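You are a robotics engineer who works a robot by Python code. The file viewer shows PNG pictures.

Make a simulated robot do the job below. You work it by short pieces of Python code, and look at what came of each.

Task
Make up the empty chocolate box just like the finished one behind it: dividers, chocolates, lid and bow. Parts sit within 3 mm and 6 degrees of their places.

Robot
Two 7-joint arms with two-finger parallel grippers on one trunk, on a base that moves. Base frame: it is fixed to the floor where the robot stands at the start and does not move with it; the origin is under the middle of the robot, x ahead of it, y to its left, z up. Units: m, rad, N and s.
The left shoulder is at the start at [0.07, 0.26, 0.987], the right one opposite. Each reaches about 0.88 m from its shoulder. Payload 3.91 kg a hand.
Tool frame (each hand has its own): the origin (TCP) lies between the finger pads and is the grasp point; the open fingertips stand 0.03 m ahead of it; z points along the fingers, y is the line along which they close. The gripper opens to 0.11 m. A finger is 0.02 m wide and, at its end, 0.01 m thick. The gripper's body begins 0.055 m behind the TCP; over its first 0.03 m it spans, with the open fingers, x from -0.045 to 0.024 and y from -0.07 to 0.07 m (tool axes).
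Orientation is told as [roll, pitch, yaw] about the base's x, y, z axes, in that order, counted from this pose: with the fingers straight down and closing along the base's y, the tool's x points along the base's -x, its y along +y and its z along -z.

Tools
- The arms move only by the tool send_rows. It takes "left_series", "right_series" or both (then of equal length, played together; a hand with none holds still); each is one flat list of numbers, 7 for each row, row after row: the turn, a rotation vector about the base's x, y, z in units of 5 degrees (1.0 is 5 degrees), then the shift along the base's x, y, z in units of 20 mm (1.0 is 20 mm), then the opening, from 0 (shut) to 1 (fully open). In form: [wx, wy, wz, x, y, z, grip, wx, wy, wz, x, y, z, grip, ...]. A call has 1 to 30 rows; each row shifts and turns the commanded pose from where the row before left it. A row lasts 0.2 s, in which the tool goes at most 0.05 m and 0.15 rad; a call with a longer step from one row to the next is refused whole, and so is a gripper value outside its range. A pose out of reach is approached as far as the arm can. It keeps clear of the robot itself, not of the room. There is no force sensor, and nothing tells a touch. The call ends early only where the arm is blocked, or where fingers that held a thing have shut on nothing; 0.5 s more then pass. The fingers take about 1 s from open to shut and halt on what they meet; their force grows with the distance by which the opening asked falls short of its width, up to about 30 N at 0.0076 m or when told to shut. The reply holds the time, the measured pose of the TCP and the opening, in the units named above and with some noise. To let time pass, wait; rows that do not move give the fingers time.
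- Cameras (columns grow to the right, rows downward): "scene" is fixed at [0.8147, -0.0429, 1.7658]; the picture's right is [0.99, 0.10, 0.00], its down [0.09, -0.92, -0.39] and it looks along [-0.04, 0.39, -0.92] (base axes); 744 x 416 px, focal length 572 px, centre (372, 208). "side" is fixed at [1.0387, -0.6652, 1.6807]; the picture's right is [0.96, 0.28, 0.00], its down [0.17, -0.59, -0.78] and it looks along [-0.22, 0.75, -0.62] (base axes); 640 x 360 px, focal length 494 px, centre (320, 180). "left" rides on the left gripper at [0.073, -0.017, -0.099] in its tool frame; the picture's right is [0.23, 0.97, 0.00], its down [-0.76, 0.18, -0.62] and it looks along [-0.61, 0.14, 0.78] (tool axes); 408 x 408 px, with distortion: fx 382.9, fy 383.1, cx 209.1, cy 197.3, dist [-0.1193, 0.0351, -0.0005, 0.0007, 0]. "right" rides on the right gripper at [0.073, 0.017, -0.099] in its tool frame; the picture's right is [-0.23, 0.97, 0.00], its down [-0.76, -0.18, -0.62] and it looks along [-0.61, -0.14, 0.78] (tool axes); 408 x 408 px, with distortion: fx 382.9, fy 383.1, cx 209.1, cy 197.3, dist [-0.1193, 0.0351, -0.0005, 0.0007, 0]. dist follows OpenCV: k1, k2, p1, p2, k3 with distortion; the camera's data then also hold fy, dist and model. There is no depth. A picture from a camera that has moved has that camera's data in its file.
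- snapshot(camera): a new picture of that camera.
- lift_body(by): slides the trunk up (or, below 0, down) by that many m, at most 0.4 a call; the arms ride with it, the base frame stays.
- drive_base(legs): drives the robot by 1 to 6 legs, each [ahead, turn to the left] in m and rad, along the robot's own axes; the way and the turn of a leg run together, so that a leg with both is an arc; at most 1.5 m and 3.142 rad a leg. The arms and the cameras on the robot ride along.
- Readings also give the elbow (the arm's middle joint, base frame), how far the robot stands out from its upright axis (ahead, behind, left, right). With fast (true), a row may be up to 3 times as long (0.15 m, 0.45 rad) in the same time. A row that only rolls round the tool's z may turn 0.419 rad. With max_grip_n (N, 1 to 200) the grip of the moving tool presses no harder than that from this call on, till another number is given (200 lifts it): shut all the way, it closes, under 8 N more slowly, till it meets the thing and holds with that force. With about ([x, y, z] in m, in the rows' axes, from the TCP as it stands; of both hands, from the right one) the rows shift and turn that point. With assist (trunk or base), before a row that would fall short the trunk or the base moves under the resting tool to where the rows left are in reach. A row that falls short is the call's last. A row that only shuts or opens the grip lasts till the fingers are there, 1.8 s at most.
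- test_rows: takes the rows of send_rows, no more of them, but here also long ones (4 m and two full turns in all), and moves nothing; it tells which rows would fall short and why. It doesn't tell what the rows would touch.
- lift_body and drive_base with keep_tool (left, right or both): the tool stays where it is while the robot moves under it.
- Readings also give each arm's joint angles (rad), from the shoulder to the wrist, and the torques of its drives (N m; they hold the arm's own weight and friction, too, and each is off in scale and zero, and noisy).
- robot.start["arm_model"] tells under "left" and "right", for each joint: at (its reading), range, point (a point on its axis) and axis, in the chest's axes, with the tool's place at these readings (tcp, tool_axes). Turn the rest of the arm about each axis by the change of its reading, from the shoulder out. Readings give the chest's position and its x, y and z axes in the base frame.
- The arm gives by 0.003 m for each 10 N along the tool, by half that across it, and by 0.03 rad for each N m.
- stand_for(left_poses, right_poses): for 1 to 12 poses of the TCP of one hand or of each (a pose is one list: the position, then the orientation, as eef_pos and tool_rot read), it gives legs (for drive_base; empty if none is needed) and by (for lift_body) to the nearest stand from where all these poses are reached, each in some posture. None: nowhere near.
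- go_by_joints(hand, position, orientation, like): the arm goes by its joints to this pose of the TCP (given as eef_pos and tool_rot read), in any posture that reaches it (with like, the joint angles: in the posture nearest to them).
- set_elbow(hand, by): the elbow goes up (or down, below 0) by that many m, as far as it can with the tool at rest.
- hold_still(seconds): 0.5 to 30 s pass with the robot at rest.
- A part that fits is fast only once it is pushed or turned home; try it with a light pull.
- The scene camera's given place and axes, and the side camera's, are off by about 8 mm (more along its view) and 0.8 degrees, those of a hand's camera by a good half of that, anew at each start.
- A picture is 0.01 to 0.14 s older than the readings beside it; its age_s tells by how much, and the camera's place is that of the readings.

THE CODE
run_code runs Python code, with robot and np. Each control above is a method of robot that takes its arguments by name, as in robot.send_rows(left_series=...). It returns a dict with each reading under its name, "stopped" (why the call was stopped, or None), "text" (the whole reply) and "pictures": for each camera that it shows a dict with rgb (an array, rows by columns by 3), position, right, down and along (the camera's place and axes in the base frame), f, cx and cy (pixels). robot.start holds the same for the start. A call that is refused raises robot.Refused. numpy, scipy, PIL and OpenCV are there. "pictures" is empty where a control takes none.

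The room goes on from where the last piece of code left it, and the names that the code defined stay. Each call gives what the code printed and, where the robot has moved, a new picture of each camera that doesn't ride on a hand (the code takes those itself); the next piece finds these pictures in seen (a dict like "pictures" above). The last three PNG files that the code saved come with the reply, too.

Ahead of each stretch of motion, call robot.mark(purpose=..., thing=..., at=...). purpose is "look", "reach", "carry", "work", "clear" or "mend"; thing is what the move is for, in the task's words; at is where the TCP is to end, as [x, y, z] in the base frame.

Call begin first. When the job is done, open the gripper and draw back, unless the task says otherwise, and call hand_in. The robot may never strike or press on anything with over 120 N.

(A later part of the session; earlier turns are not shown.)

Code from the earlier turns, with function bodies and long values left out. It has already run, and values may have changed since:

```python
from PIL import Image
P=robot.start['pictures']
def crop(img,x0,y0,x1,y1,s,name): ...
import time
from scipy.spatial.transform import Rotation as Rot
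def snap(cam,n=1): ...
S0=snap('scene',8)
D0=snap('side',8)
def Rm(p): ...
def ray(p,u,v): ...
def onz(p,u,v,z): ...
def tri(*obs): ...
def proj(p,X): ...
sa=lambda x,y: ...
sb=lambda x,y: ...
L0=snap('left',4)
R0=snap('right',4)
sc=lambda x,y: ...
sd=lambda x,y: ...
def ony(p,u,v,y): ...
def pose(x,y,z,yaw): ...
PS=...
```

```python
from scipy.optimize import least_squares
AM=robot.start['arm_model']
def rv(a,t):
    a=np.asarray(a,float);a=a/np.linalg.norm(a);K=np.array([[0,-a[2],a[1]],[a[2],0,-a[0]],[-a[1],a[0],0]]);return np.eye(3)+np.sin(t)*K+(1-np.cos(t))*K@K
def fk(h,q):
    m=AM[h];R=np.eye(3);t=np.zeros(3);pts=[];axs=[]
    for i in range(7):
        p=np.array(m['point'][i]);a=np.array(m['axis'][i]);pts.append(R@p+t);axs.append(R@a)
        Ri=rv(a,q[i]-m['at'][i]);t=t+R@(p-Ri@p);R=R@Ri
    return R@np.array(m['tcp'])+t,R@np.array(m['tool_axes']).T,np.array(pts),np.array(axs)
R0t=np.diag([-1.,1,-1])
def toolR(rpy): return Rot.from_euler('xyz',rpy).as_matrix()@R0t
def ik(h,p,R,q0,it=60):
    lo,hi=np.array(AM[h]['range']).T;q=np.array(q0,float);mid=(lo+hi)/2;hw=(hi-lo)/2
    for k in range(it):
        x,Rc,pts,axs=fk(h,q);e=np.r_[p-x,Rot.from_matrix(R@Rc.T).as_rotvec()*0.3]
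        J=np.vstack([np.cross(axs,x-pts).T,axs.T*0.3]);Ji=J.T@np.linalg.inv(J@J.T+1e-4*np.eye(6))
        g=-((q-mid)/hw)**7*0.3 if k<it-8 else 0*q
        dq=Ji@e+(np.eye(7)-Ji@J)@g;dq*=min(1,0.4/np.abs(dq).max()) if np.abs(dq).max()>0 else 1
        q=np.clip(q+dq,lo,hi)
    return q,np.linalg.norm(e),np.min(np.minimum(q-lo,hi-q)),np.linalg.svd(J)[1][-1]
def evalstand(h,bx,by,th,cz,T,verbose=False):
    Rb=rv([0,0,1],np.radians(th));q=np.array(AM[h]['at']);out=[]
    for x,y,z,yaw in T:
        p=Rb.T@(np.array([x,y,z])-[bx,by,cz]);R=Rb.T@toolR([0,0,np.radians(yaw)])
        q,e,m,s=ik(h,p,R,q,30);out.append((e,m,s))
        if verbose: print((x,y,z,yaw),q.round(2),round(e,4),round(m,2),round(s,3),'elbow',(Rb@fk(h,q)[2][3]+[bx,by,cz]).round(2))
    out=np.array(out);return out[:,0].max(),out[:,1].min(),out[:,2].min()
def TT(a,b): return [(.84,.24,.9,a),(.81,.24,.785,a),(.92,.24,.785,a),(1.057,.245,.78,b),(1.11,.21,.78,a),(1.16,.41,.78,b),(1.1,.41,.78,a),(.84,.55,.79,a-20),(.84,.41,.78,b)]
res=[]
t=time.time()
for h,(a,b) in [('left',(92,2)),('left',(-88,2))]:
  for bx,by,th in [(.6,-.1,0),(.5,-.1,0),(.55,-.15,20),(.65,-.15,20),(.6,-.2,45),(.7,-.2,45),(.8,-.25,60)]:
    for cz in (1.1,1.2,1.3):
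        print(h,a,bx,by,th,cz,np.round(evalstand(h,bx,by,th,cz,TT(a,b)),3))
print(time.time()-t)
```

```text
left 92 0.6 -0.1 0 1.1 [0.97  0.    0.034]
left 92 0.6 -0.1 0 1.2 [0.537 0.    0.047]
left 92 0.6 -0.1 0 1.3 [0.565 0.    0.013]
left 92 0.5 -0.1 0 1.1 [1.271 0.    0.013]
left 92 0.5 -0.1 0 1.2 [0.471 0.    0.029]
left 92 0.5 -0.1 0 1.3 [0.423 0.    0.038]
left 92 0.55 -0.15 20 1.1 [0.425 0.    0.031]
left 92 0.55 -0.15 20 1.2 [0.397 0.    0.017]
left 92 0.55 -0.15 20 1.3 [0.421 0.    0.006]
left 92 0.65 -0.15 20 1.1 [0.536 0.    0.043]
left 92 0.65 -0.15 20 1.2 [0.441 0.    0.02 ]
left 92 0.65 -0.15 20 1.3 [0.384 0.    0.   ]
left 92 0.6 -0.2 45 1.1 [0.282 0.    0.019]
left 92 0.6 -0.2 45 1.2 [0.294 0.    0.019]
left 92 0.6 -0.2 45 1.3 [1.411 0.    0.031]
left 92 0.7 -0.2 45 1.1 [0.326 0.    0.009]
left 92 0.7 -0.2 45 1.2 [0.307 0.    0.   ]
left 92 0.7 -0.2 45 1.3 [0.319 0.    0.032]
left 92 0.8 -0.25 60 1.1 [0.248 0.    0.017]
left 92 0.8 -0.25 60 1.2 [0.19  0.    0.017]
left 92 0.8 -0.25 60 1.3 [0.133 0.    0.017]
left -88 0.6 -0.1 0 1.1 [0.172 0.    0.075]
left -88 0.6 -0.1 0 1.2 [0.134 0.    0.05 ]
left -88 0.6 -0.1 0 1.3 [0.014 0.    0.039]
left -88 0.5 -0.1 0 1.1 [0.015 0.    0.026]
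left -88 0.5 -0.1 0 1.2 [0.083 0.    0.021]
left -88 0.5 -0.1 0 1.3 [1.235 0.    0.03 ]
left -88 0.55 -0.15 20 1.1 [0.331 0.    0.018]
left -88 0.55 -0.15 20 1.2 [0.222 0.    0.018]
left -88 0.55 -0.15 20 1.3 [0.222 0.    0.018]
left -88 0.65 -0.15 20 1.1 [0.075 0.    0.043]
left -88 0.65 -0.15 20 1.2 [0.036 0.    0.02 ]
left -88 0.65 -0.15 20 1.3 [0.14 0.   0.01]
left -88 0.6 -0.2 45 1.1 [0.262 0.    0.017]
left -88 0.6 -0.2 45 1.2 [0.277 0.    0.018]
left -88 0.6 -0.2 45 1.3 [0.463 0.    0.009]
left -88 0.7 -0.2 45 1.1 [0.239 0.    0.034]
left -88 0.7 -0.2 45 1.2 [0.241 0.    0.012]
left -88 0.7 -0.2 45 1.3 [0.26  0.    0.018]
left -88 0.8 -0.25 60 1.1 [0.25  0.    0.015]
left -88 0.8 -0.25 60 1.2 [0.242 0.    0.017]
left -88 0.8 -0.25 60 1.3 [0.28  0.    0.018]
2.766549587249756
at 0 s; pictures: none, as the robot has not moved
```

```python
def ik5(h,p,q0,it=60):
    lo,hi=np.array(AM[h]['range']).T;q=np.array(q0,float);mid=(lo+hi)/2;hw=(hi-lo)/2
    for k in range(it):
        x,Rc,pts,axs=fk(h,q);e=np.r_[p-x,0.3*np.cross(Rc[:,2],[0,0,-1])[:2]]
        J=np.vstack([np.cross(axs,x-pts).T,axs.T[:2]*0.3]);Ji=J.T@np.linalg.inv(J@J.T+1e-4*np.eye(5))
        g=-((q-mid)/hw)**7*0.3 if k<it-6 else 0*q
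        dq=Ji@e+(np.eye(7)-Ji@J)@g;dq*=min(1,0.3/max(1e-9,np.abs(dq).max()))
        q=np.clip(q+dq,lo,hi)
    a=axs[5];hd=np.degrees(np.arctan2(-a[0],a[1]))
    return q,np.linalg.norm(e),np.min(np.minimum(q-lo,hi-q)[:6]),np.linalg.svd(J)[1][-1],hd
PTS=[(.84,.24,.92),(.81,.24,.785),(1.11,.21,.78),(1.11,.21,.9),(1.16,.41,.78),(.84,.55,.79),(.84,.55,.9)]
def ev(h,bx,by,th,cz,v=False):
    Rb=rv([0,0,1],np.radians(th));q=np.array(AM[h]['at']);p0=np.array(AM[h]['tcp']);out=[]
    for X in PTS:
        p=Rb.T@(np.array(X)-[bx,by,cz])
        for s in (.33,.66): q=ik5(h,p0+(p-p0)*s,q,12)[0]
        q,e,m,s,hd=ik5(h,p,q,40);p0=p;out.append((e,m,s))
        if v: print(X,q.round(2),round(e,4),round(m,2),round(s,3),'hd',round(hd+th),'elbow',(Rb@fk(h,q)[2][3]+[bx,by,cz]).round(2))
    out=np.array(out);return out[:,0].max(),out[:,1].min(),out[:,2].min()
for h,ST in [('left',[(.5,-.1,0),(.6,-.1,0),(.55,-.1,20),(.65,-.15,20),(.6,-.15,40),(.7,-.2,45),(.8,-.25,60),(.9,-.25,90)]),('right',[(.65,-.1,60),(.7,-.15,75),(.7,-.2,90)])]:
  for bx,by,th in ST:
    print(h,bx,by,th,[ (cz,np.round(ev(h,bx,by,th,cz),3)) for cz in (1.1,1.2,1.3)])
ev('left',.55,-.1,20,1.2,True)
```

```text
left 0.5 -0.1 0 [(1.1, array([0.168, 0.   , 0.028])), (1.2, array([0.695, 0.   , 0.024])), (1.3, array([0.661, 0.   , 0.04 ]))]
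left 0.6 -0.1 0 [(1.1, array([0.137, 0.   , 0.099])), (1.2, array([0.113, 0.   , 0.084])), (1.3, array([0.036, 0.   , 0.044]))]
left 0.55 -0.1 20 [(1.1, array([0.091, 0.   , 0.033])), (1.2, array([0.101, 0.   , 0.025])), (1.3, array([0.125, 0.   , 0.019]))]
left 0.65 -0.15 20 [(1.1, array([0.058, 0.   , 0.047])), (1.2, array([0.039, 0.   , 0.021])), (1.3, array([0.051, 0.   , 0.019]))]
left 0.6 -0.15 40 [(1.1, array([0.181, 0.   , 0.024])), (1.2, array([0.174, 0.   , 0.021])), (1.3, array([0.201, 0.   , 0.02 ]))]
left 0.7 -0.2 45 [(1.1, array([0.127, 0.   , 0.03 ])), (1.2, array([0.127, 0.   , 0.024])), (1.3, array([0.158, 0.   , 0.02 ]))]
left 0.8 -0.25 60 [(1.1, array([0.129, 0.   , 0.026])), (1.2, array([0.134, 0.   , 0.022])), (1.3, array([0.139, 0.   , 0.017]))]
left 0.9 -0.25 90 [(1.1, array([0.243, 0.   , 0.024])), (1.2, array([0.215, 0.   , 0.024])), (1.3, array([0.234, 0.   , 0.021]))]
right 0.65 -0.1 60 [(1.1, array([0.157, 0.   , 0.026])), (1.2, array([0.154, 0.   , 0.023])), (1.3, array([0.145, 0.   , 0.024]))]
right 0.7 -0.15 75 [(1.1, array([0.095, 0.   , 0.028])), (1.2, array([0.096, 0.   , 0.023])), (1.3, array([0.122, 0.   , 0.019]))]
right 0.7 -0.2 90 [(1.1, array([0.111, 0.   , 0.032])), (1.2, array([0.115, 0.   , 0.025])), (1.3, array([0.138, 0.   , 0.021]))]
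(0.84, 0.24, 0.92) [ 1.84  0.56 -2.04  2.34 -1.18 -0.05  1.68] 0.0 0.18 0.161 hd 12 elbow [0.77 0.45 1.28]
(0.81, 0.24, 0.785) [ 1.42  0.59 -2.03  2.2  -1.19 -0.41  1.52] 0.0 0.28 0.16 hd 21 elbow [0.77 0.45 1.14]
(1.11, 0.21, 0.78) [ 1.39 -0.05 -1.94  0.67 -1.21  0.16  1.43] 0.0 0.26 0.047 hd 65 elbow [0.89 0.25 1.12]
(1.11, 0.21, 0.9) [ 1.69  0.02 -2.06  1.01 -1.21  0.35  1.37] 0.0 0.26 0.075 hd 51 elbow [0.89 0.28 1.23]
(1.16, 0.41, 0.78) [ 1.34 -0.05 -2.57  0.19 -0.59  0.86  3.  ] 0.1014 0.0 0.025 hd 56 elbow [0.88 0.26 1.09]
(0.84, 0.55, 0.79) [ 1.39  1.02 -1.82  1.4  -1.16 -0.03  1.63] 0.0 0.31 0.12 hd 88 elbow [0.63 0.53 1.15]
(0.84, 0.55, 0.9) [ 1.78  1.06 -2.04  1.56 -1.28  0.1   1.49] 0.0 0.18 0.128 hd 82 elbow [0.61 0.54 1.23]
at 0 s; pictures: none, as the robot has not moved
```

```python
PTS=[(.84,.24,.9),(.81,.24,.785),(.81,.24,.87),(1.11,.21,.78),(1.16,.41,.77),(.84,.55,.79),(.84,.38,.86)]
res=[]
for th in (0,10,20,30):
  for bx in (.62,.67,.72,.77):
    if bx+0.527*np.cos(np.radians(th))+0.06>1.26: continue
    for by in (-.12,-.17,-.22):
      for cz in (1.17,1.23,1.29):
        e,m,s=ev('left',bx,by,th,cz); 
        if e<1e-3: print(th,bx,by,cz,round(m,2),round(s,3))
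```

```text
0 0.62 -0.17 1.29 0.01 0.021
0 0.62 -0.22 1.29 0.02 0.021
0 0.67 -0.22 1.29 0.05 0.031
10 0.62 -0.12 1.29 0.02 0.022
10 0.67 -0.22 1.29 0.09 0.024
20 0.67 -0.12 1.29 0.01 0.021
30 0.72 -0.12 1.29 0.02 0.021
at 0 s; pictures: none, as the robot has not moved
```

```python
ev('left',.68,-.15,10,1.25,True)
ev('left',.675,-.075,0,1.287,True)
ev('left',.72,-.15,20,1.22,True)
ev('left',.76,-.15,35,1.2,True)
```

```text
(0.84, 0.24, 0.9) [ 1.55  1.11 -2.18  2.51 -1.29 -0.57  1.82] 0.0748 0.0 0.115 hd 22 elbow [0.83 0.47 1.23]
(0.81, 0.24, 0.785) [ 0.79  1.18 -1.74  2.39 -1.08 -0.83  1.6 ] 0.0 0.12 0.07 hd 41 elbow [0.76 0.47 1.12]
(0.81, 0.24, 0.87) [ 1.33  1.15 -2.12  2.51 -1.27 -0.73  1.55] 0.0682 0.0 0.095 hd 25 elbow [0.81 0.48 1.19]
(1.11, 0.21, 0.78) [ 1.28  0.63 -1.85  1.61 -1.13 -0.25  1.42] 0.0 0.34 0.141 hd 45 elbow [0.97 0.37 1.15]
(1.16, 0.41, 0.77) [ 1.22  0.7  -1.73  0.89 -1.11  0.03  1.36] 0.0 0.36 0.074 hd 87 elbow [0.95 0.38 1.14]
(0.84, 0.55, 0.79) [ 0.77  1.52 -1.51  1.53 -0.83 -0.02  1.31] 0.0 0.63 0.12 hd 99 elbow [0.68 0.5  1.21]
(0.84, 0.38, 0.86) [ 0.75  1.57 -1.33  2.25 -1.1  -0.35  1.27] 0.0 0.27 0.104 hd 66 elbow [0.66 0.5  1.23]
(0.84, 0.24, 0.9) [ 1.34  0.53 -2.57  2.51 -1.34 -1.13 -0.39] 0.1311 0.0 0.044 hd -31 elbow [1.06 0.36 1.19]
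(0.81, 0.24, 0.785) [ 0.54  1.03 -1.73  2.37 -1.02 -1.1  -0.5 ] 0.0 0.14 0.035 hd 30 elbow [0.85 0.49 1.09]
(0.81, 0.24, 0.87) [ 1.14  0.37 -2.57  2.51 -1.47 -1.34 -3.  ] 0.1102 0.0 0.049 hd -47 elbow [1.06 0.31 1.11]
(1.11, 0.21, 0.78) [ 1.14  0.69 -1.79  1.7  -1.1  -0.39 -1.71] 0.0 0.36 0.149 hd 35 elbow [1.02 0.4  1.15]
(1.16, 0.41, 0.77) [ 1.05  0.91 -1.62  1.23 -1.03 -0.14 -1.53] 0.0 0.43 0.11 hd 73 elbow [0.97 0.46 1.16]
(0.84, 0.55, 0.79) [ 0.35  1.61 -1.53  1.76 -0.39 -0.14 -1.43] 0.0 0.75 0.117 hd 87 elbow [0.75 0.56 1.27]
(0.84, 0.38, 0.86) [ 0.34  1.59 -1.32  2.38 -0.76 -0.63 -1.37] 0.0 0.13 0.068 hd 60 elbow [0.76 0.56 1.27]
(0.84, 0.24, 0.9) [ 1.73  0.94 -2.23  2.51 -1.25 -0.46  1.84] 0.0939 0.0 0.127 hd 24 elbow [0.83 0.47 1.24]
(0.81, 0.24, 0.785) [ 1.12  1.01 -2.01  2.49 -1.2  -0.79  1.63] 0.0 0.03 0.082 hd 31 elbow [0.78 0.47 1.11]
(0.81, 0.24, 0.87) [ 1.57  0.98 -2.26  2.51 -1.27 -0.65  1.82] 0.0985 0.0 0.107 hd 25 elbow [0.81 0.48 1.2 ]
(1.11, 0.21, 0.78) [ 1.39  0.46 -1.92  1.66 -1.15 -0.2   1.56] 0.0 0.32 0.142 hd 42 elbow [0.97 0.37 1.15]
(1.16, 0.41, 0.77) [ 1.33  0.55 -1.82  0.95 -1.14  0.04  1.45] 0.0 0.32 0.078 hd 85 elbow [0.95 0.39 1.13]
(0.84, 0.55, 0.79) [ 1.06  1.41 -1.59  1.56 -1.05 -0.08  1.38] 0.0 0.42 0.129 hd 102 elbow [0.65 0.49 1.17]
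(0.84, 0.38, 0.86) [ 1.33  1.42 -1.73  2.3  -1.29 -0.29  1.32] 0.0 0.18 0.146 hd 62 elbow [0.65 0.49 1.19]
(0.84, 0.24, 0.9) [ 1.81  0.68 -2.17  2.51 -1.19 -0.31  1.69] 0.0636 0.0 0.139 hd 26 elbow [0.79 0.46 1.26]
(0.81, 0.24, 0.785) [ 1.34  0.77 -2.12  2.47 -1.22 -0.65  1.55] 0.0 0.04 0.108 hd 31 elbow [0.76 0.46 1.12]
(0.81, 0.24, 0.87) [ 1.69  0.73 -2.22  2.51 -1.21 -0.47  1.69] 0.0736 0.0 0.126 hd 28 elbow [0.78 0.47 1.22]
(1.11, 0.21, 0.78) [ 1.45  0.18 -1.96  1.57 -1.15 -0.12  1.51] 0.0 0.31 0.134 hd 46 elbow [0.95 0.35 1.14]
(1.16, 0.41, 0.77) [ 1.38  0.18 -1.9   0.7  -1.19  0.15  1.42] 0.0 0.28 0.05 hd 92 elbow [0.95 0.35 1.12]
(0.84, 0.55, 0.79) [ 1.36  1.1  -1.79  1.48 -1.16 -0.06  1.36] 0.0 0.31 0.126 hd 104 elbow [0.64 0.48 1.15]
(0.84, 0.38, 0.86) [ 1.64  1.1  -2.    2.24 -1.26 -0.19  1.31] 0.0 0.21 0.163 hd 62 elbow [0.64 0.48 1.2 ]
at 0 s; pictures: none, as the robot has not moved
```

```python
PTS=[(.84,.24,.9),(.81,.235,.79),(.81,.235,.85),(1.0,.205,.85),(1.11,.21,.78),(1.16,.41,.77),(1.16,.41,.85),(.84,.55,.79),(.84,.38,.86)]
for st in [(.67,-.31,0,1.12),(.67,-.31,0,1.17),(.67,-.29,0,1.17),(.66,-.29,-10,1.15)]:
    print(st);ev('left',*st,True)
for uv in [(570,187),(690,155),(500,208),(750,150)]:
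    print(onz(R0,uv[0]-408,uv[1],0))
```

```text
(0.67, -0.31, 0, 1.12)
(0.84, 0.24, 0.9) [ 0.6   2.18 -1.03  2.43 -0.99  0.09 -0.01] 0.0 0.08 0.113 hd 66 elbow [0.64 0.27 1.29]
(0.81, 0.235, 0.79) [ 0.53  2.01 -1.42  2.36 -0.69 -0.24 -0.01] 0.0 0.15 0.098 hd 74 elbow [0.68 0.31 1.24]
(0.81, 0.235, 0.85) [ 0.5   2.17 -1.26  2.44 -0.75 -0.1  -0.01] 0.0 0.07 0.107 hd 71 elbow [0.66 0.28 1.29]
(1.0, 0.205, 0.85) [-0.4   2.01 -0.08  2.19 -0.93  0.06  0.01] 0.0 0.33 0.089 hd 49 elbow [0.83 0.29 1.25]
(1.11, 0.21, 0.78) [-0.99  2.25  0.18  1.79 -0.62  0.18  0.02] 0.0 0.16 0.131 hd 48 elbow [0.96 0.24 1.23]
(1.16, 0.41, 0.77) [-1.15  2.27 -0.    0.95 -0.29  0.78  1.15] 0.0918 0.0 0.076 hd 60 elbow [0.98 0.24 1.19]
(1.16, 0.41, 0.85) [-1.08  2.3  -0.11  1.02 -0.38  0.85  1.23] 0.0 0.07 0.079 hd 63 elbow [0.98 0.23 1.21]
(0.84, 0.55, 0.79) [-0.16  1.77 -0.92  0.99 -0.63  0.69  1.18] 0.0 0.8 0.034 hd 107 elbow [0.77 0.33 1.17]
(0.84, 0.38, 0.86) [ 0.31  2.14 -1.19  1.91 -0.64  0.28  1.16] 0.0 0.43 0.122 hd 87 elbow [0.7  0.28 1.29]
(0.67, -0.31, 0, 1.17)
(0.84, 0.24, 0.9) [ 0.67  2.06 -1.19  2.4  -0.98 -0.05  0.71] 0.0 0.11 0.106 hd 67 elbow [0.65 0.3  1.3 ]
(0.81, 0.235, 0.79) [ 0.5   1.88 -1.53  2.28 -0.58 -0.33  0.71] 0.0 0.24 0.095 hd 77 elbow [0.7  0.32 1.25]
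(0.81, 0.235, 0.85) [ 0.45  2.04 -1.37  2.38 -0.65 -0.22  0.7 ] 0.0 0.13 0.097 hd 74 elbow [0.68 0.3  1.3 ]
(1.0, 0.205, 0.85) [ 1.24  1.48 -1.42  2.11 -1.43 -0.12  0.73] 0.0 0.04 0.147 hd 54 elbow [0.8  0.32 1.15]
(1.11, 0.21, 0.78) [ 1.41  1.18 -1.81  1.64 -1.19 -0.09  0.73] 0.0 0.28 0.138 hd 64 elbow [0.91 0.29 1.14]
(1.16, 0.41, 0.77) [ 1.35  0.84 -2.31  0.36 -0.98  0.74  0.78] 0.0 0.26 0.025 hd 100 elbow [1.   0.22 1.09]
(1.16, 0.41, 0.85) [ 1.56  0.92 -2.18  0.46 -1.26  0.54  0.78] 0.0 0.2 0.022 hd 111 elbow [0.99 0.23 1.15]
(0.84, 0.55, 0.79) [ 0.82  1.55 -1.61  0.74 -0.97  0.54  0.78] 0.0 0.5 0.04 hd 127 elbow [0.77 0.33 1.14]
(0.84, 0.38, 0.86) [ 0.66  1.99 -1.37  1.85 -0.85  0.15  0.77] 0.0 0.58 0.119 hd 92 elbow [0.67 0.31 1.27]
(0.67, -0.29, 0, 1.17)
(0.84, 0.24, 0.9) [ 0.61  2.05 -1.14  2.47 -0.97 -0.09  0.65] 0.0 0.05 0.097 hd 62 elbow [0.66 0.32 1.3 ]
(0.81, 0.235, 0.79) [ 0.45  1.86 -1.48  2.33 -0.58 -0.39  0.65] 0.0 0.18 0.088 hd 74 elbow [0.71 0.34 1.24]
(0.81, 0.235, 0.85) [ 0.37  2.03 -1.32  2.44 -0.63 -0.29  0.65] 0.0 0.07 0.088 hd 71 elbow [0.7  0.32 1.3 ]
(1.0, 0.205, 0.85) [ 1.41  1.45 -1.61  2.17 -1.42 -0.13  0.68] 0.0 0.05 0.159 hd 49 elbow [0.82 0.34 1.16]
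(1.11, 0.21, 0.78) [ 1.42  1.16 -1.83  1.69 -1.19 -0.1   0.67] 0.0 0.28 0.142 hd 60 elbow [0.92 0.3  1.14]
(1.16, 0.41, 0.77) [ 1.35  0.9  -1.99  0.46 -1.15  0.45  0.68] 0.0 0.31 0.024 hd 108 elbow [0.99 0.25 1.1 ]
(1.16, 0.41, 0.85) [ 1.6   1.   -2.03  0.68 -1.29  0.35  0.68] 0.0 0.17 0.043 hd 106 elbow [0.97 0.27 1.16]
(0.84, 0.55, 0.79) [ 0.85  1.63 -1.63  0.95 -0.91  0.46  0.68] 0.0 0.56 0.064 hd 120 elbow [0.74 0.35 1.16]
(0.84, 0.38, 0.86) [ 0.67  2.   -1.37  1.93 -0.86  0.1   0.68] 0.0 0.57 0.12 hd 90 elbow [0.66 0.33 1.27]
(0.66, -0.29, -10, 1.15)
(0.84, 0.24, 0.9) [ 2.01  2.33 -1.95  1.72  1.21  2.01 -2.83] 0.3527 0.0 0.208 hd -75 elbow [0.62 0.28 1.04]
(0.81, 0.235, 0.79) [ 1.33  1.26 -2.34  1.84  1.47  2.01 -0.08] 0.4138 0.0 0.095 hd -153 elbow [0.96 0.28 1.1 ]
(0.81, 0.235, 0.85) [ 1.17  1.69 -1.89  1.92  1.47  2.01  2.93] 0.3854 0.0 0.12 hd -120 elbow [0.82 0.33 1.15]
(1.0, 0.205, 0.85) [ 1.82  1.02 -2.57  1.64  1.47  2.01  2.05] 0.3667 0.0 0.138 hd -126 elbow [1.04 0.23 1.18]
(1.11, 0.21, 0.78) [ 1.65  0.9  -2.57  1.48  1.47  2.01  2.84] 0.4059 0.0 0.11 hd -140 elbow [1.07 0.19 1.14]
(1.16, 0.41, 0.77) [ 0.77  1.03 -2.57  0.03  1.33  1.32  2.72] 0.1451 0.0 0.084 hd -18 elbow [0.95 0.24 0.98]
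(1.16, 0.41, 0.85) [ 0.97  1.08 -2.57  0.03  1.47  1.58  2.62] 0.1196 0.0 0.073 hd -27 elbow [0.97 0.25 1.02]
(0.84, 0.55, 0.79) [-0.72  1.34 -2.14  0.03  1.44  0.29  2.66] 0.0539 0.0 0.022 hd 3 elbow [0.75 0.33 1.08]
(0.84, 0.38, 0.86) [-0.79 -0.4  -1.37  0.03  1.46  0.05  2.92] 0.7462 0.0 0.02 hd 116 elbow [ 0.51 -0.18  0.91]
[ 1.2785 -0.3798  0.    ]
[1.238  0.0897 0.    ]
[ 1.3155 -0.6926  0.    ]
[1.265  0.3076 0.    ]
at 0 s; pictures: none, as the robot has not moved
```

```python
def sim(legs,x=0,y=0,h=0):
    for d,t in legs:
        c=d*np.sinc(t/2/np.pi);x+=c*np.cos(h+t/2);y+=c*np.sin(h+t/2);h+=t
    return x,y,h
legs=[[0,-0.5],[0.44,0],[0.18,0.67]]
print(sim(legs))
robot.mark(purpose='reach',thing='dividers',at=[0.84,0.235,0.9])
r=robot.lift_body(by=0.18);print(r['stopped'])
r=robot.drive_base(legs=legs);print(r['text'])
ST=r
```

```text
(np.float64(0.5603891925762652), np.float64(-0.23996275475219833), 0.17000000000000004)
None
time: 9.3
left_eef_pos: [0.9446, 0.2042, 1.2088]
left_tool_rot: [0.001, 0.001, 0.175]
left_opening: 0.11
left_joint angles: [2.71, 0.635, -2.382, 1.763, -1.463, 0.82, 2.37]
left_joint torques: [15.54, -7.48, 4.77, -3.02, 0.11, -0.08, 0.13]
left_elbow: [0.7007, 0.2578, 1.4454]
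right_eef_pos: [1.0835, -0.1636, 1.2618]
right_tool_rot: [0.0, 0.001, 0.175]
right_opening: 0.1101
right_joint angles: [2.665, -0.218, -2.564, 1.241, -0.463, 1.368, -2.988]
right_joint torques: [17.51, 8.72, 1.4, -7.07, -0.12, -0.12, 0.02]
right_elbow: [0.8473, -0.354, 1.4764]
trunk travel left (down, up): [-0.676, 0.264]
robot x, y, heading: [0.5632, -0.2411, 0.173]
stands out: [0.572, 0.284, 0.55, 0.328]
chest position: [0.5622, -0.2385, 1.1656]
chest axes: [[0.9849, 0.1733, 0.0003], [-0.1733, 0.9849, 0.0003], [-0.0003, -0.0003, 1.0]]
at 9 s; pictures: scene, side
```

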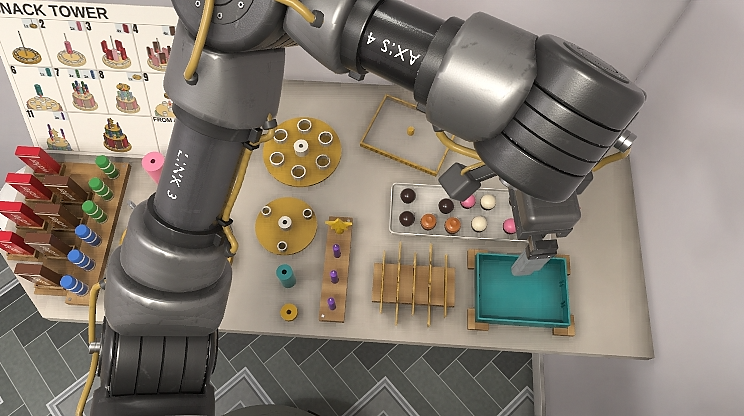

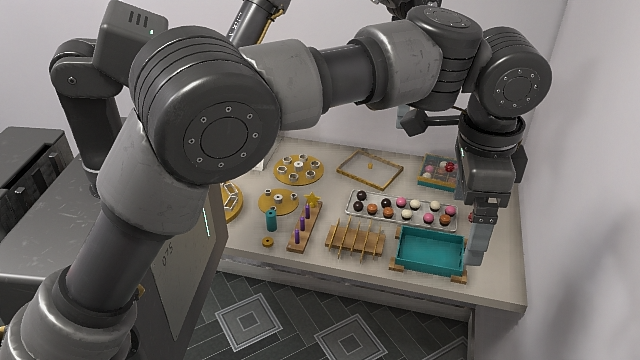

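```python
H={}
def hsnap(name,n=6,show=True,s=2.5):
    p=snap('left',n);p['st']={k:v for k,v in ST.items() if k not in('pictures','text')};H[name]=p
    if show: crop(p['rgb'],0,0,408,408,s,name+'.png')
    return p
p=hsnap('h0')
print({k:v for k,v in p.items() if k in('position','right','down','along')})
pp=[robot.snapshot(camera='left')['pictures']['left'] for i in range(5)]
print(np.array([q['position'] for q in pp]),np.array([q['along'] for q in pp]), np.std([q['rgb'].astype(float) for q in pp],0).mean())
```

```text
{'position': array([0.8756, 0.1736, 1.3064]), 'right': array([-0.3921,  0.9199,  0.    ]), 'down': array([0.7197, 0.3067, 0.6228]), 'along': array([ 0.5729,  0.2443, -0.7824])}
[[0.8756 0.1736 1.3064]
 [0.8756 0.1736 1.3064]
 [0.8756 0.1736 1.3064]
 [0.8756 0.1736 1.3064]
 [0.8756 0.1736 1.3064]] [[ 0.5729  0.2443 -0.7824]
 [ 0.5729  0.2443 -0.7824]
 [ 0.5729  0.2443 -0.7824]
 [ 0.5729  0.2443 -0.7824]
 [ 0.5729  0.2443 -0.7824]] 3.2489574878491556
at 9 s; pictures: h0.png
```

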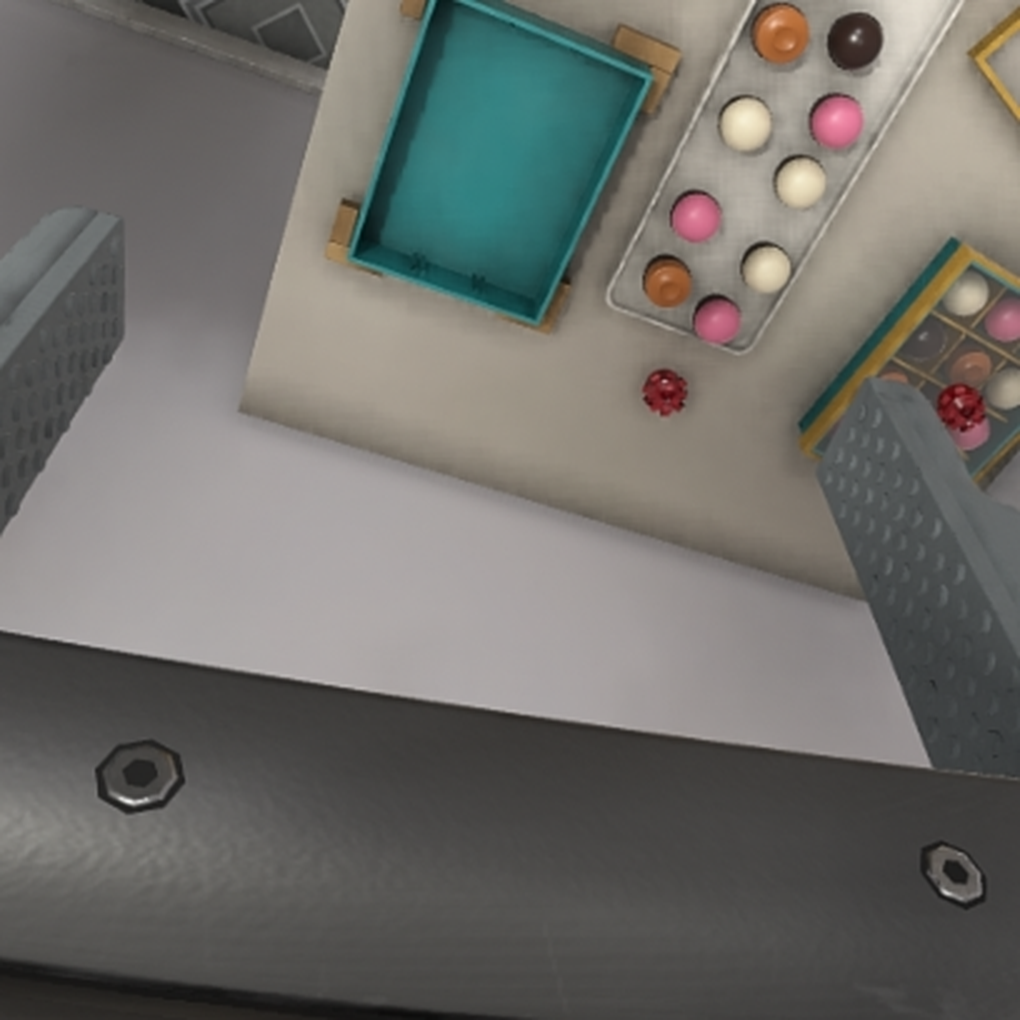

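```python
CMD={'p':np.array(ST['left_eef_pos']),'R':toolR(ST['left_tool_rot']),'g':0.11}
LOG=[]
def Y(yaw,roll=0,pitch=0): return toolR(np.radians([roll,pitch,yaw]))
def mkrows(wps,start=None):
    # wps: (pos,R or yaw or None,opening in m or None,max step in m)
    c=start or CMD;p,R,g=c['p'].copy(),c['R'].copy(),c['g'];rows=[]
    for w in wps:
        p1=p if w[0] is None else np.array(w[0],float)
        R1=R if w[1] is None else (Y(w[1]) if np.isscalar(w[1]) else w[1])
        g1=g if w[2] is None else w[2]; st=w[3] if len(w)>3 else 0.035
        d=p1-p;a=Rot.from_matrix(R1@R.T).as_rotvec()
        n=max(1,int(np.ceil(np.linalg.norm(d)/st-1e-6)),int(np.ceil(np.linalg.norm(a)/0.14)))
        for i in range(n): rows.append(list(a/n/np.radians(5))+list(d/n/0.02)+[float(np.clip((g+(g1-g)*(i+1)/n)/0.11,0,1))])
        p,R,g=p1,R1,g1
    return rows,{'p':p,'R':R,'g':g}
def flat(rows): return [float(x) for r in rows for x in r]
def go(*wps,quiet=False,**kw):
    global ST,CMD
    rows,end=mkrows(wps)
    for i in range(0,len(rows),30):
        r=robot.send_rows(left_series=flat(rows[i:i+30]),**kw);ST=r
        if r['stopped']:
            print('STOPPED',r['text']);CMD={'p':np.array(r['left_eef_pos']),'R':toolR(r['left_tool_rot']),'g':end['g']};raise RuntimeError('stopped')
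    CMD=end;LOG.append((end,{k:v for k,v in r.items() if k!='pictures'}))
    if not quiet: print('t',r['time'],'pos',r['left_eef_pos'],'err mm',((np.array(r['left_eef_pos'])-end['p'])*1000).round(1),'rot',np.degrees(r['left_tool_rot']).round(2),'open',r['left_opening'],'q',r['left_joint angles'],'tq',r['left_joint torques'],'cz',r['chest position'][2])
    return r
def test(*wps): print(robot.test_rows(left_series=flat(mkrows(wps)[0]))['text'])
W=[([.915,.21,1.07],-15,.08),([.895,.22,.96],-50,.05),([.895,.24,.88],-87.3,.028)]
test(*W)
robot.mark(purpose='reach',thing='long divider',at=[0.895,0.24,0.8])
r=go(W[0]);print(r['text']);hsnap('h1')
go(W[1]);hsnap('h2')
```

```text
every row is in reach
t 10.8 pos [0.9144, 0.2102, 1.0674] err mm [-0.6  0.2 -2.6] rot [ -0.17   0.11 -15.07] open 0.08 q [2.557, 0.85, -2.395, 2.121, -1.257, 0.504, 2.222] tq [14.91, -9.83, 5.45, -2.5, 0.08, 0.05, 0.12] cz 1.1653
time: 10.8
left_eef_pos: [0.9144, 0.2102, 1.0674]
left_tool_rot: [-0.003, 0.002, -0.263]
left_opening: 0.08
left_joint angles: [2.557, 0.85, -2.395, 2.121, -1.257, 0.504, 2.222]
left_joint torques: [14.91, -9.83, 5.45, -2.5, 0.08, 0.05, 0.12]
left_elbow: [0.7026, 0.3241, 1.373]
right_eef_pos: [1.0839, -0.1633, 1.2616]
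right_tool_rot: [0.0, 0.001, 0.175]
right_opening: 0.1101
right_joint angles: [2.667, -0.218, -2.564, 1.239, -0.463, 1.37, -2.988]
right_joint torques: [17.54, 8.62, 1.32, -7.22, -0.08, -0.05, 0.03]
right_elbow: [0.8466, -0.3541, 1.4797]
left joints allow a turn about the tool's z of: [5.236, -0.698]
trunk travel left (down, up): [-0.676, 0.264]
robot x, y, heading: [0.5632, -0.2411, 0.173]
stands out: [0.572, 0.284, 0.612, 0.328]
chest position: [0.5626, -0.2382, 1.1653]
chest axes: [[0.9849, 0.1733, -0.0001], [-0.1733, 0.9849, 0.0], [0.0001, 0.0, 1.0]]
t 12.3 pos [0.8954, 0.2186, 0.9572] err mm [ 0.4 -1.4 -2.8] rot [ -0.4    0.   -50.19] open 0.0499 q [2.253, 0.997, -2.314, 2.22, -1.244, 0.197, 1.641] tq [15.8, -7.28, 5.52, -1.19, 0.0, -0.11, -0.01] cz 1.1655
at 12 s; pictures: scene, side, h1.png, h2.png
```

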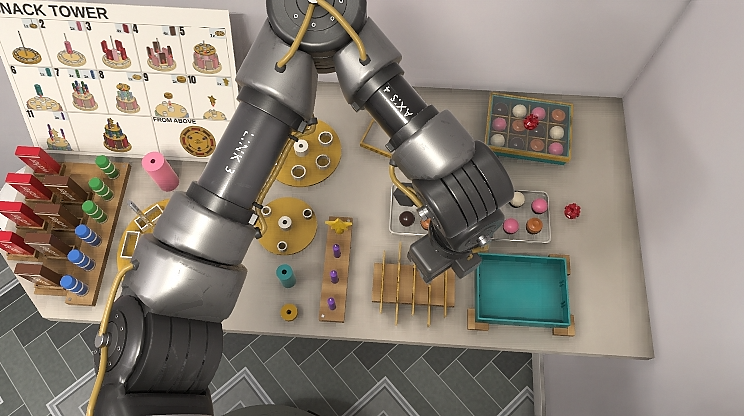

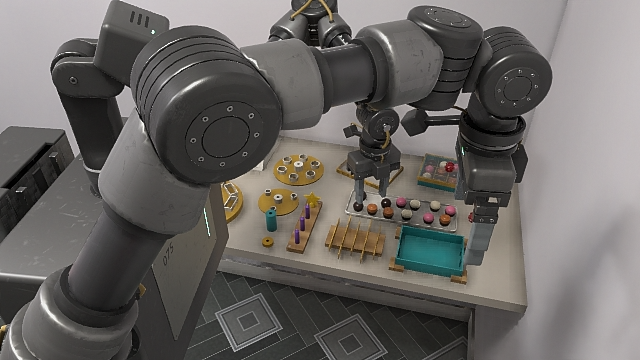

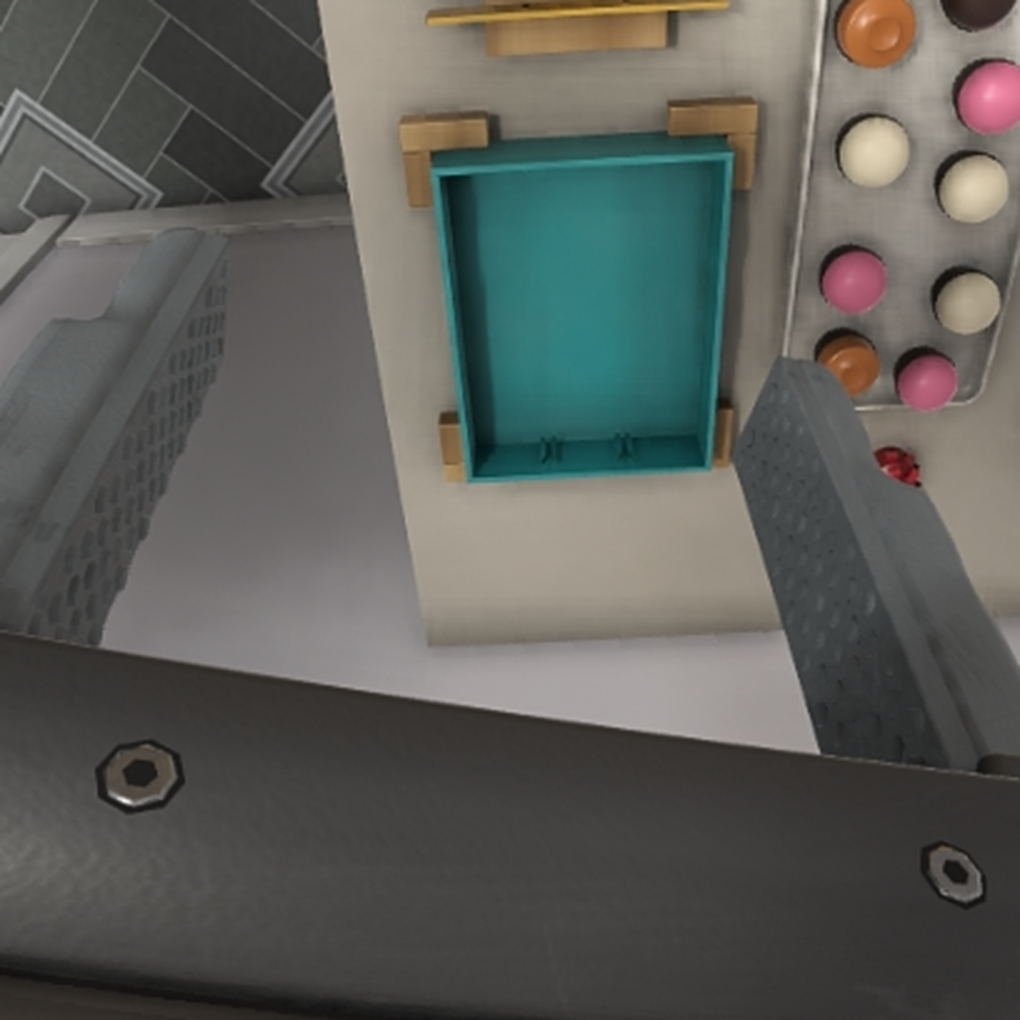

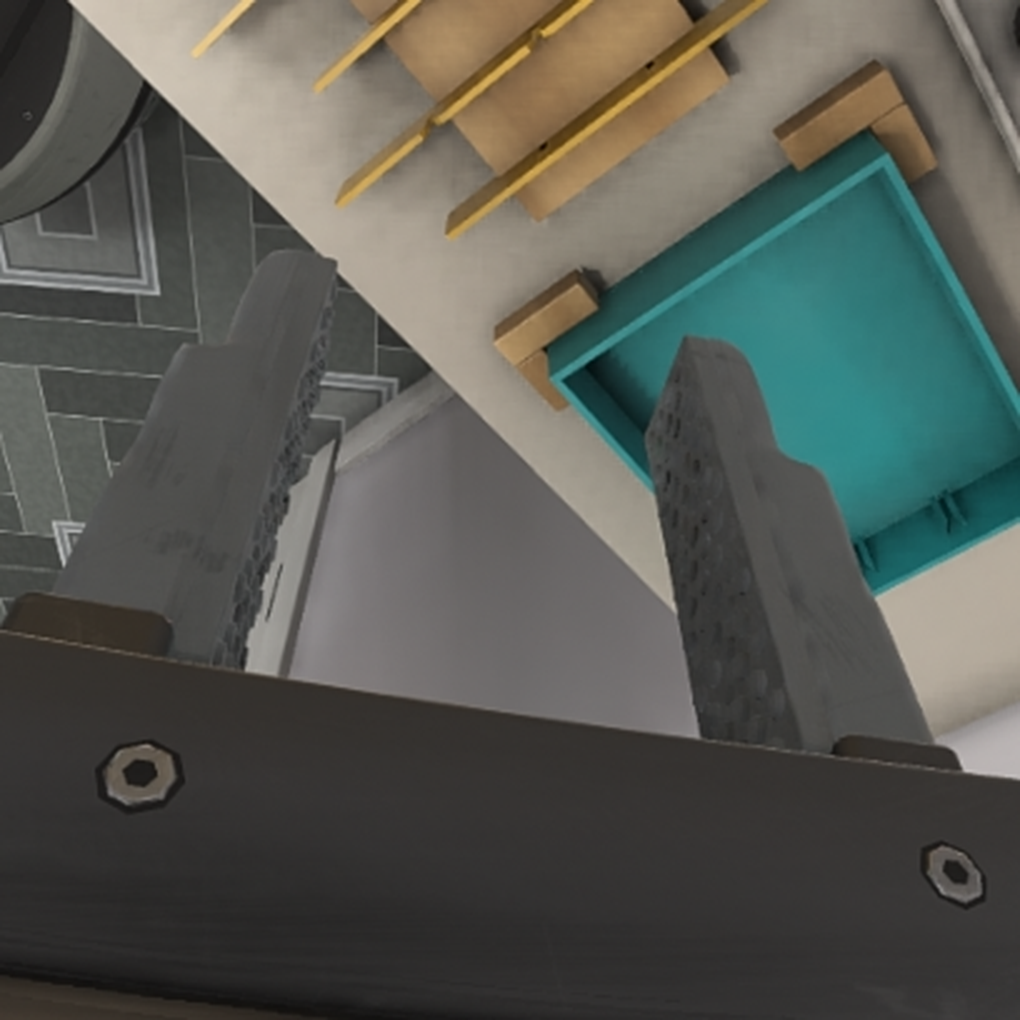

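```python
go(([.893,.243,.86],-87.3,.026));hsnap('h3')
crop(H['h2']['rgb'],60,0,320,110,5,'a.png')
crop(H['h2']['rgb'],320,170,408,250,10,'b.png')
```

```text
t 13.8 pos [0.8935, 0.2431, 0.8575] err mm [ 0.5  0.1 -2.5] rot [  0.11  -0.06 -87.32] open 0.026 q [1.892, 1.073, -2.218, 2.1, -1.18, -0.047, 0.841] tq [16.35, -3.69, 5.64, 1.29, 0.13, -0.13, 0.08] cz 1.1683
at 14 s; pictures: scene, side, h3.png, a.png, b.png
```

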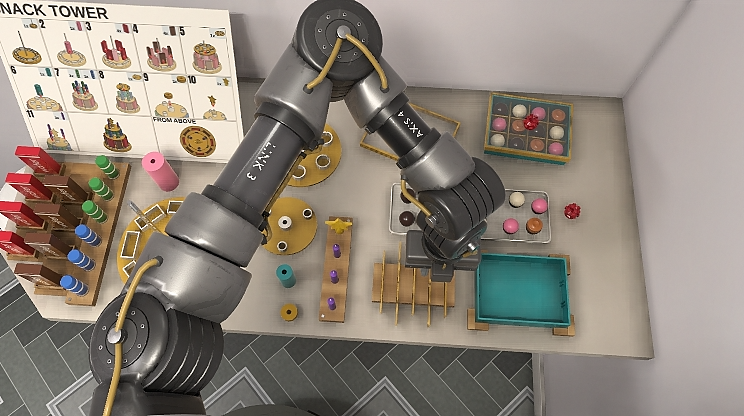

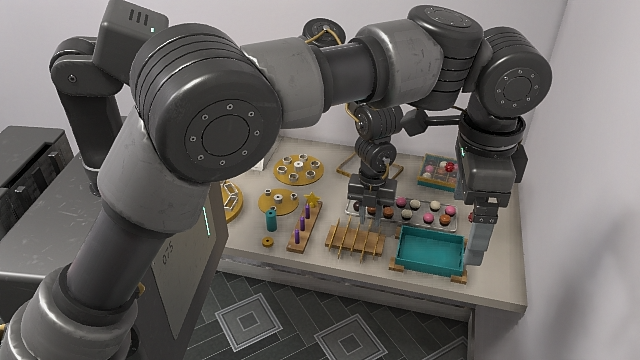

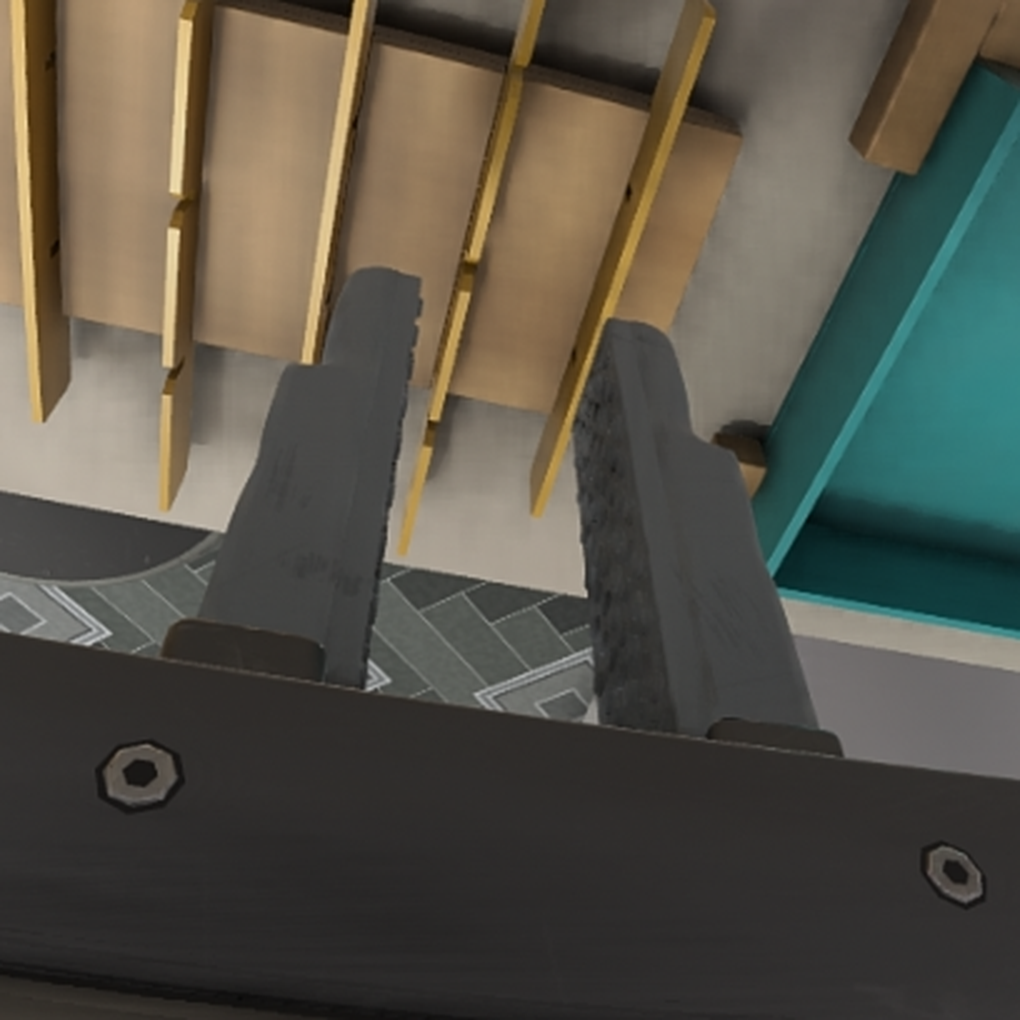

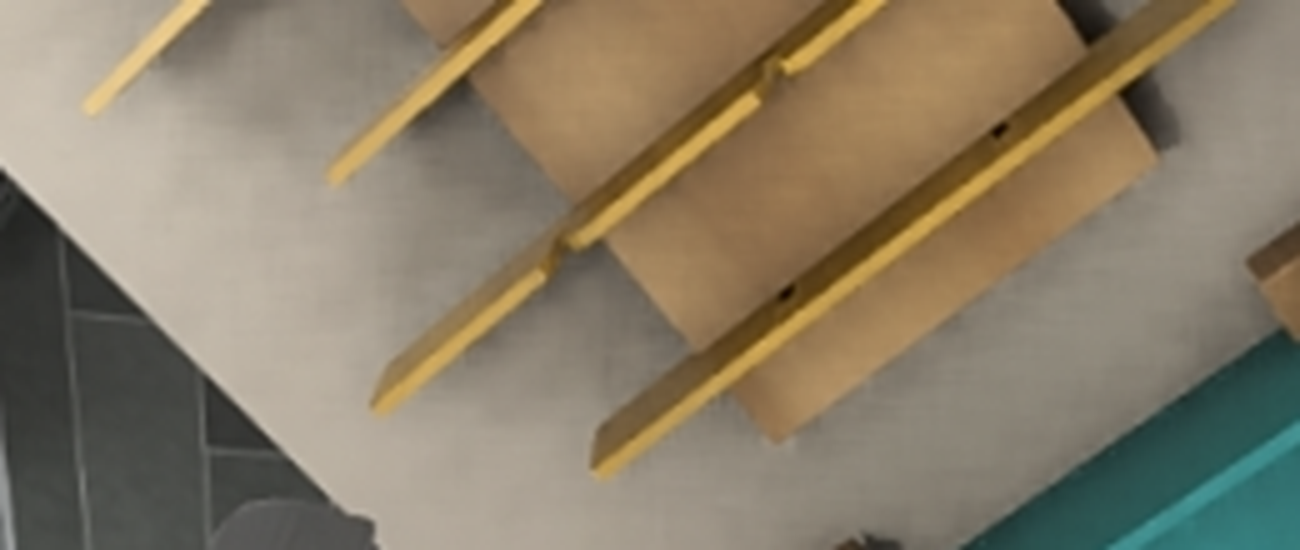

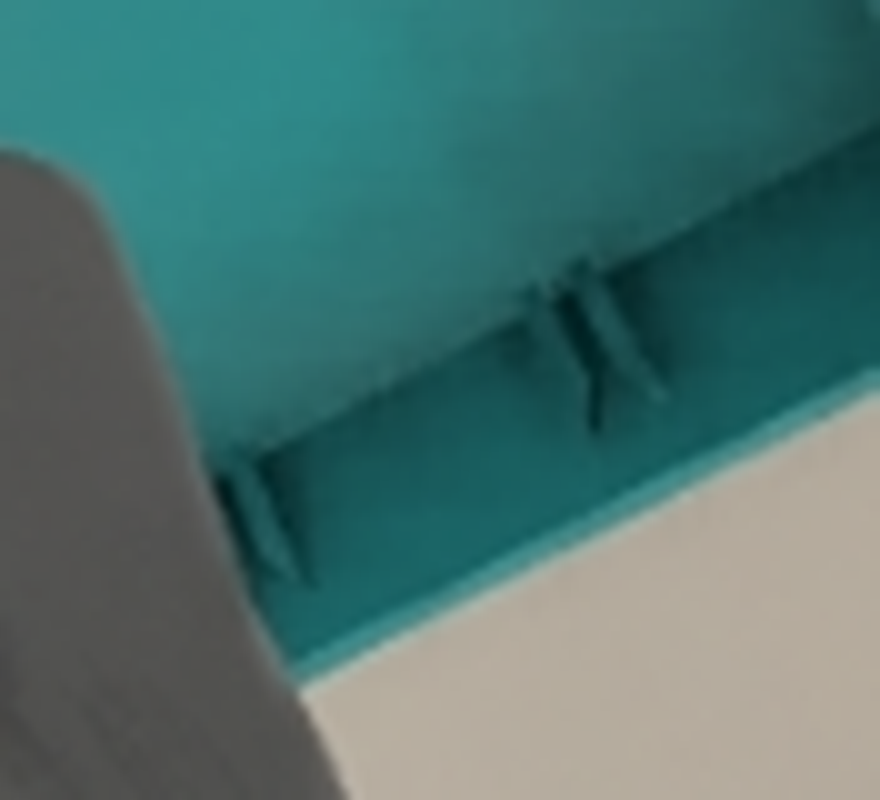

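```python
# nominal mount
Ms=[];Ts=[]
for p in H.values():
    Rt=toolR(p['st']['left_tool_rot']);Ms.append(Rt.T@Rm(p));Ts.append(Rt.T@(p['position']-np.array(p['st']['left_eef_pos'])))
Rt=toolR(robot.start['left_tool_rot']);Ms.append(Rt.T@Rm(P['left']));Ts.append(Rt.T@(P['left']['position']-np.array(robot.start['left_eef_pos'])))
print(np.array(Ts));print(np.array([Rot.from_matrix(m).as_rotvec() for m in Ms]))
MR=Rot.from_matrix(Ms).mean().as_matrix();MT=np.mean(Ts,0);print(MR.T,MT)
```

```text
[[ 0.0734 -0.018  -0.0975]
 [ 0.0704 -0.0187 -0.099 ]
 [ 0.0725 -0.0175 -0.099 ]
 [ 0.073  -0.0176 -0.0985]
 [ 0.0738 -0.0173 -0.0984]]
[[-0.5666 -0.4517  1.2882]
 [-0.5666 -0.4528  1.2882]
 [-0.5692 -0.4484  1.2877]
 [-0.5688 -0.4502  1.2874]
 [-0.5658 -0.4506  1.2873]]
[[ 0.2268  0.974   0.0002]
 [-0.7615  0.1774 -0.6234]
 [-0.6072  0.1412  0.7819]] [ 0.0726 -0.0178 -0.0985]
at 14 s; pictures: none, as the robot has not moved
```

```python
for i in range(3):
    q=robot.snapshot(camera='left')['pictures']['left'];print(q['position'],q['right'],q['along'],q['age_s']);time.sleep(0.3)
print(H['h3']['position'],H['h3']['right'],H['h3']['along'])
print(ST['text'])
print(robot.test_rows(left_series=[0,0,0,0,0,-1,0.24]))
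```

```text
[0.8723 0.3153 0.9559] [0.9621 0.2727 0.0025] [ 0.1723 -0.6009 -0.7805] 0.035
[0.8723 0.3153 0.9559] [0.9621 0.2727 0.0025] [ 0.1723 -0.6009 -0.7805] 0.035
[0.8723 0.3153 0.9559] [0.9621 0.2727 0.0025] [ 0.1723 -0.6009 -0.7805] 0.035
[0.8723 0.3153 0.9559] [0.9621 0.2727 0.0025] [ 0.1723 -0.6009 -0.7805]
time: 13.8
left_eef_pos: [0.8935, 0.2431, 0.8575]
left_tool_rot: [0.002, -0.001, -1.524]
left_opening: 0.026
left_joint angles: [1.892, 1.073, -2.218, 2.1, -1.18, -0.047, 0.841]
left_joint torques: [16.35, -3.69, 5.64, 1.29, 0.13, -0.13, 0.08]
left_elbow: [0.7223, 0.379, 1.2149]
right_eef_pos: [1.0845, -0.1624, 1.2605]
right_tool_rot: [-0.002, 0.001, 0.175]
right_opening: 0.1101
right_joint angles: [2.663, -0.216, -2.56, 1.246, -0.463, 1.361, -2.986]
right_joint torques: [17.95, 8.35, 0.76, -7.78, -0.1, -0.03, 0.0]
right_elbow: [0.8488, -0.3539, 1.4794]
left joints allow a turn about the tool's z of: [3.84, -2.094]
trunk travel left (down, up): [-0.676, 0.264]
robot x, y, heading: [0.5632, -0.2411, 0.173]
stands out: [0.572, 0.284, 0.661, 0.328]
chest position: [0.5624, -0.238, 1.1683]
chest axes: [[0.9849, 0.1734, 0.0], [-0.1734, 0.9849, -0.0002], [0.0, 0.0002, 1.0]]
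{'stopped': None, 'text': 'every row is in reach', 'every row is in reach': '', 'pictures': {}}
at 14 s; pictures: scene, side
```

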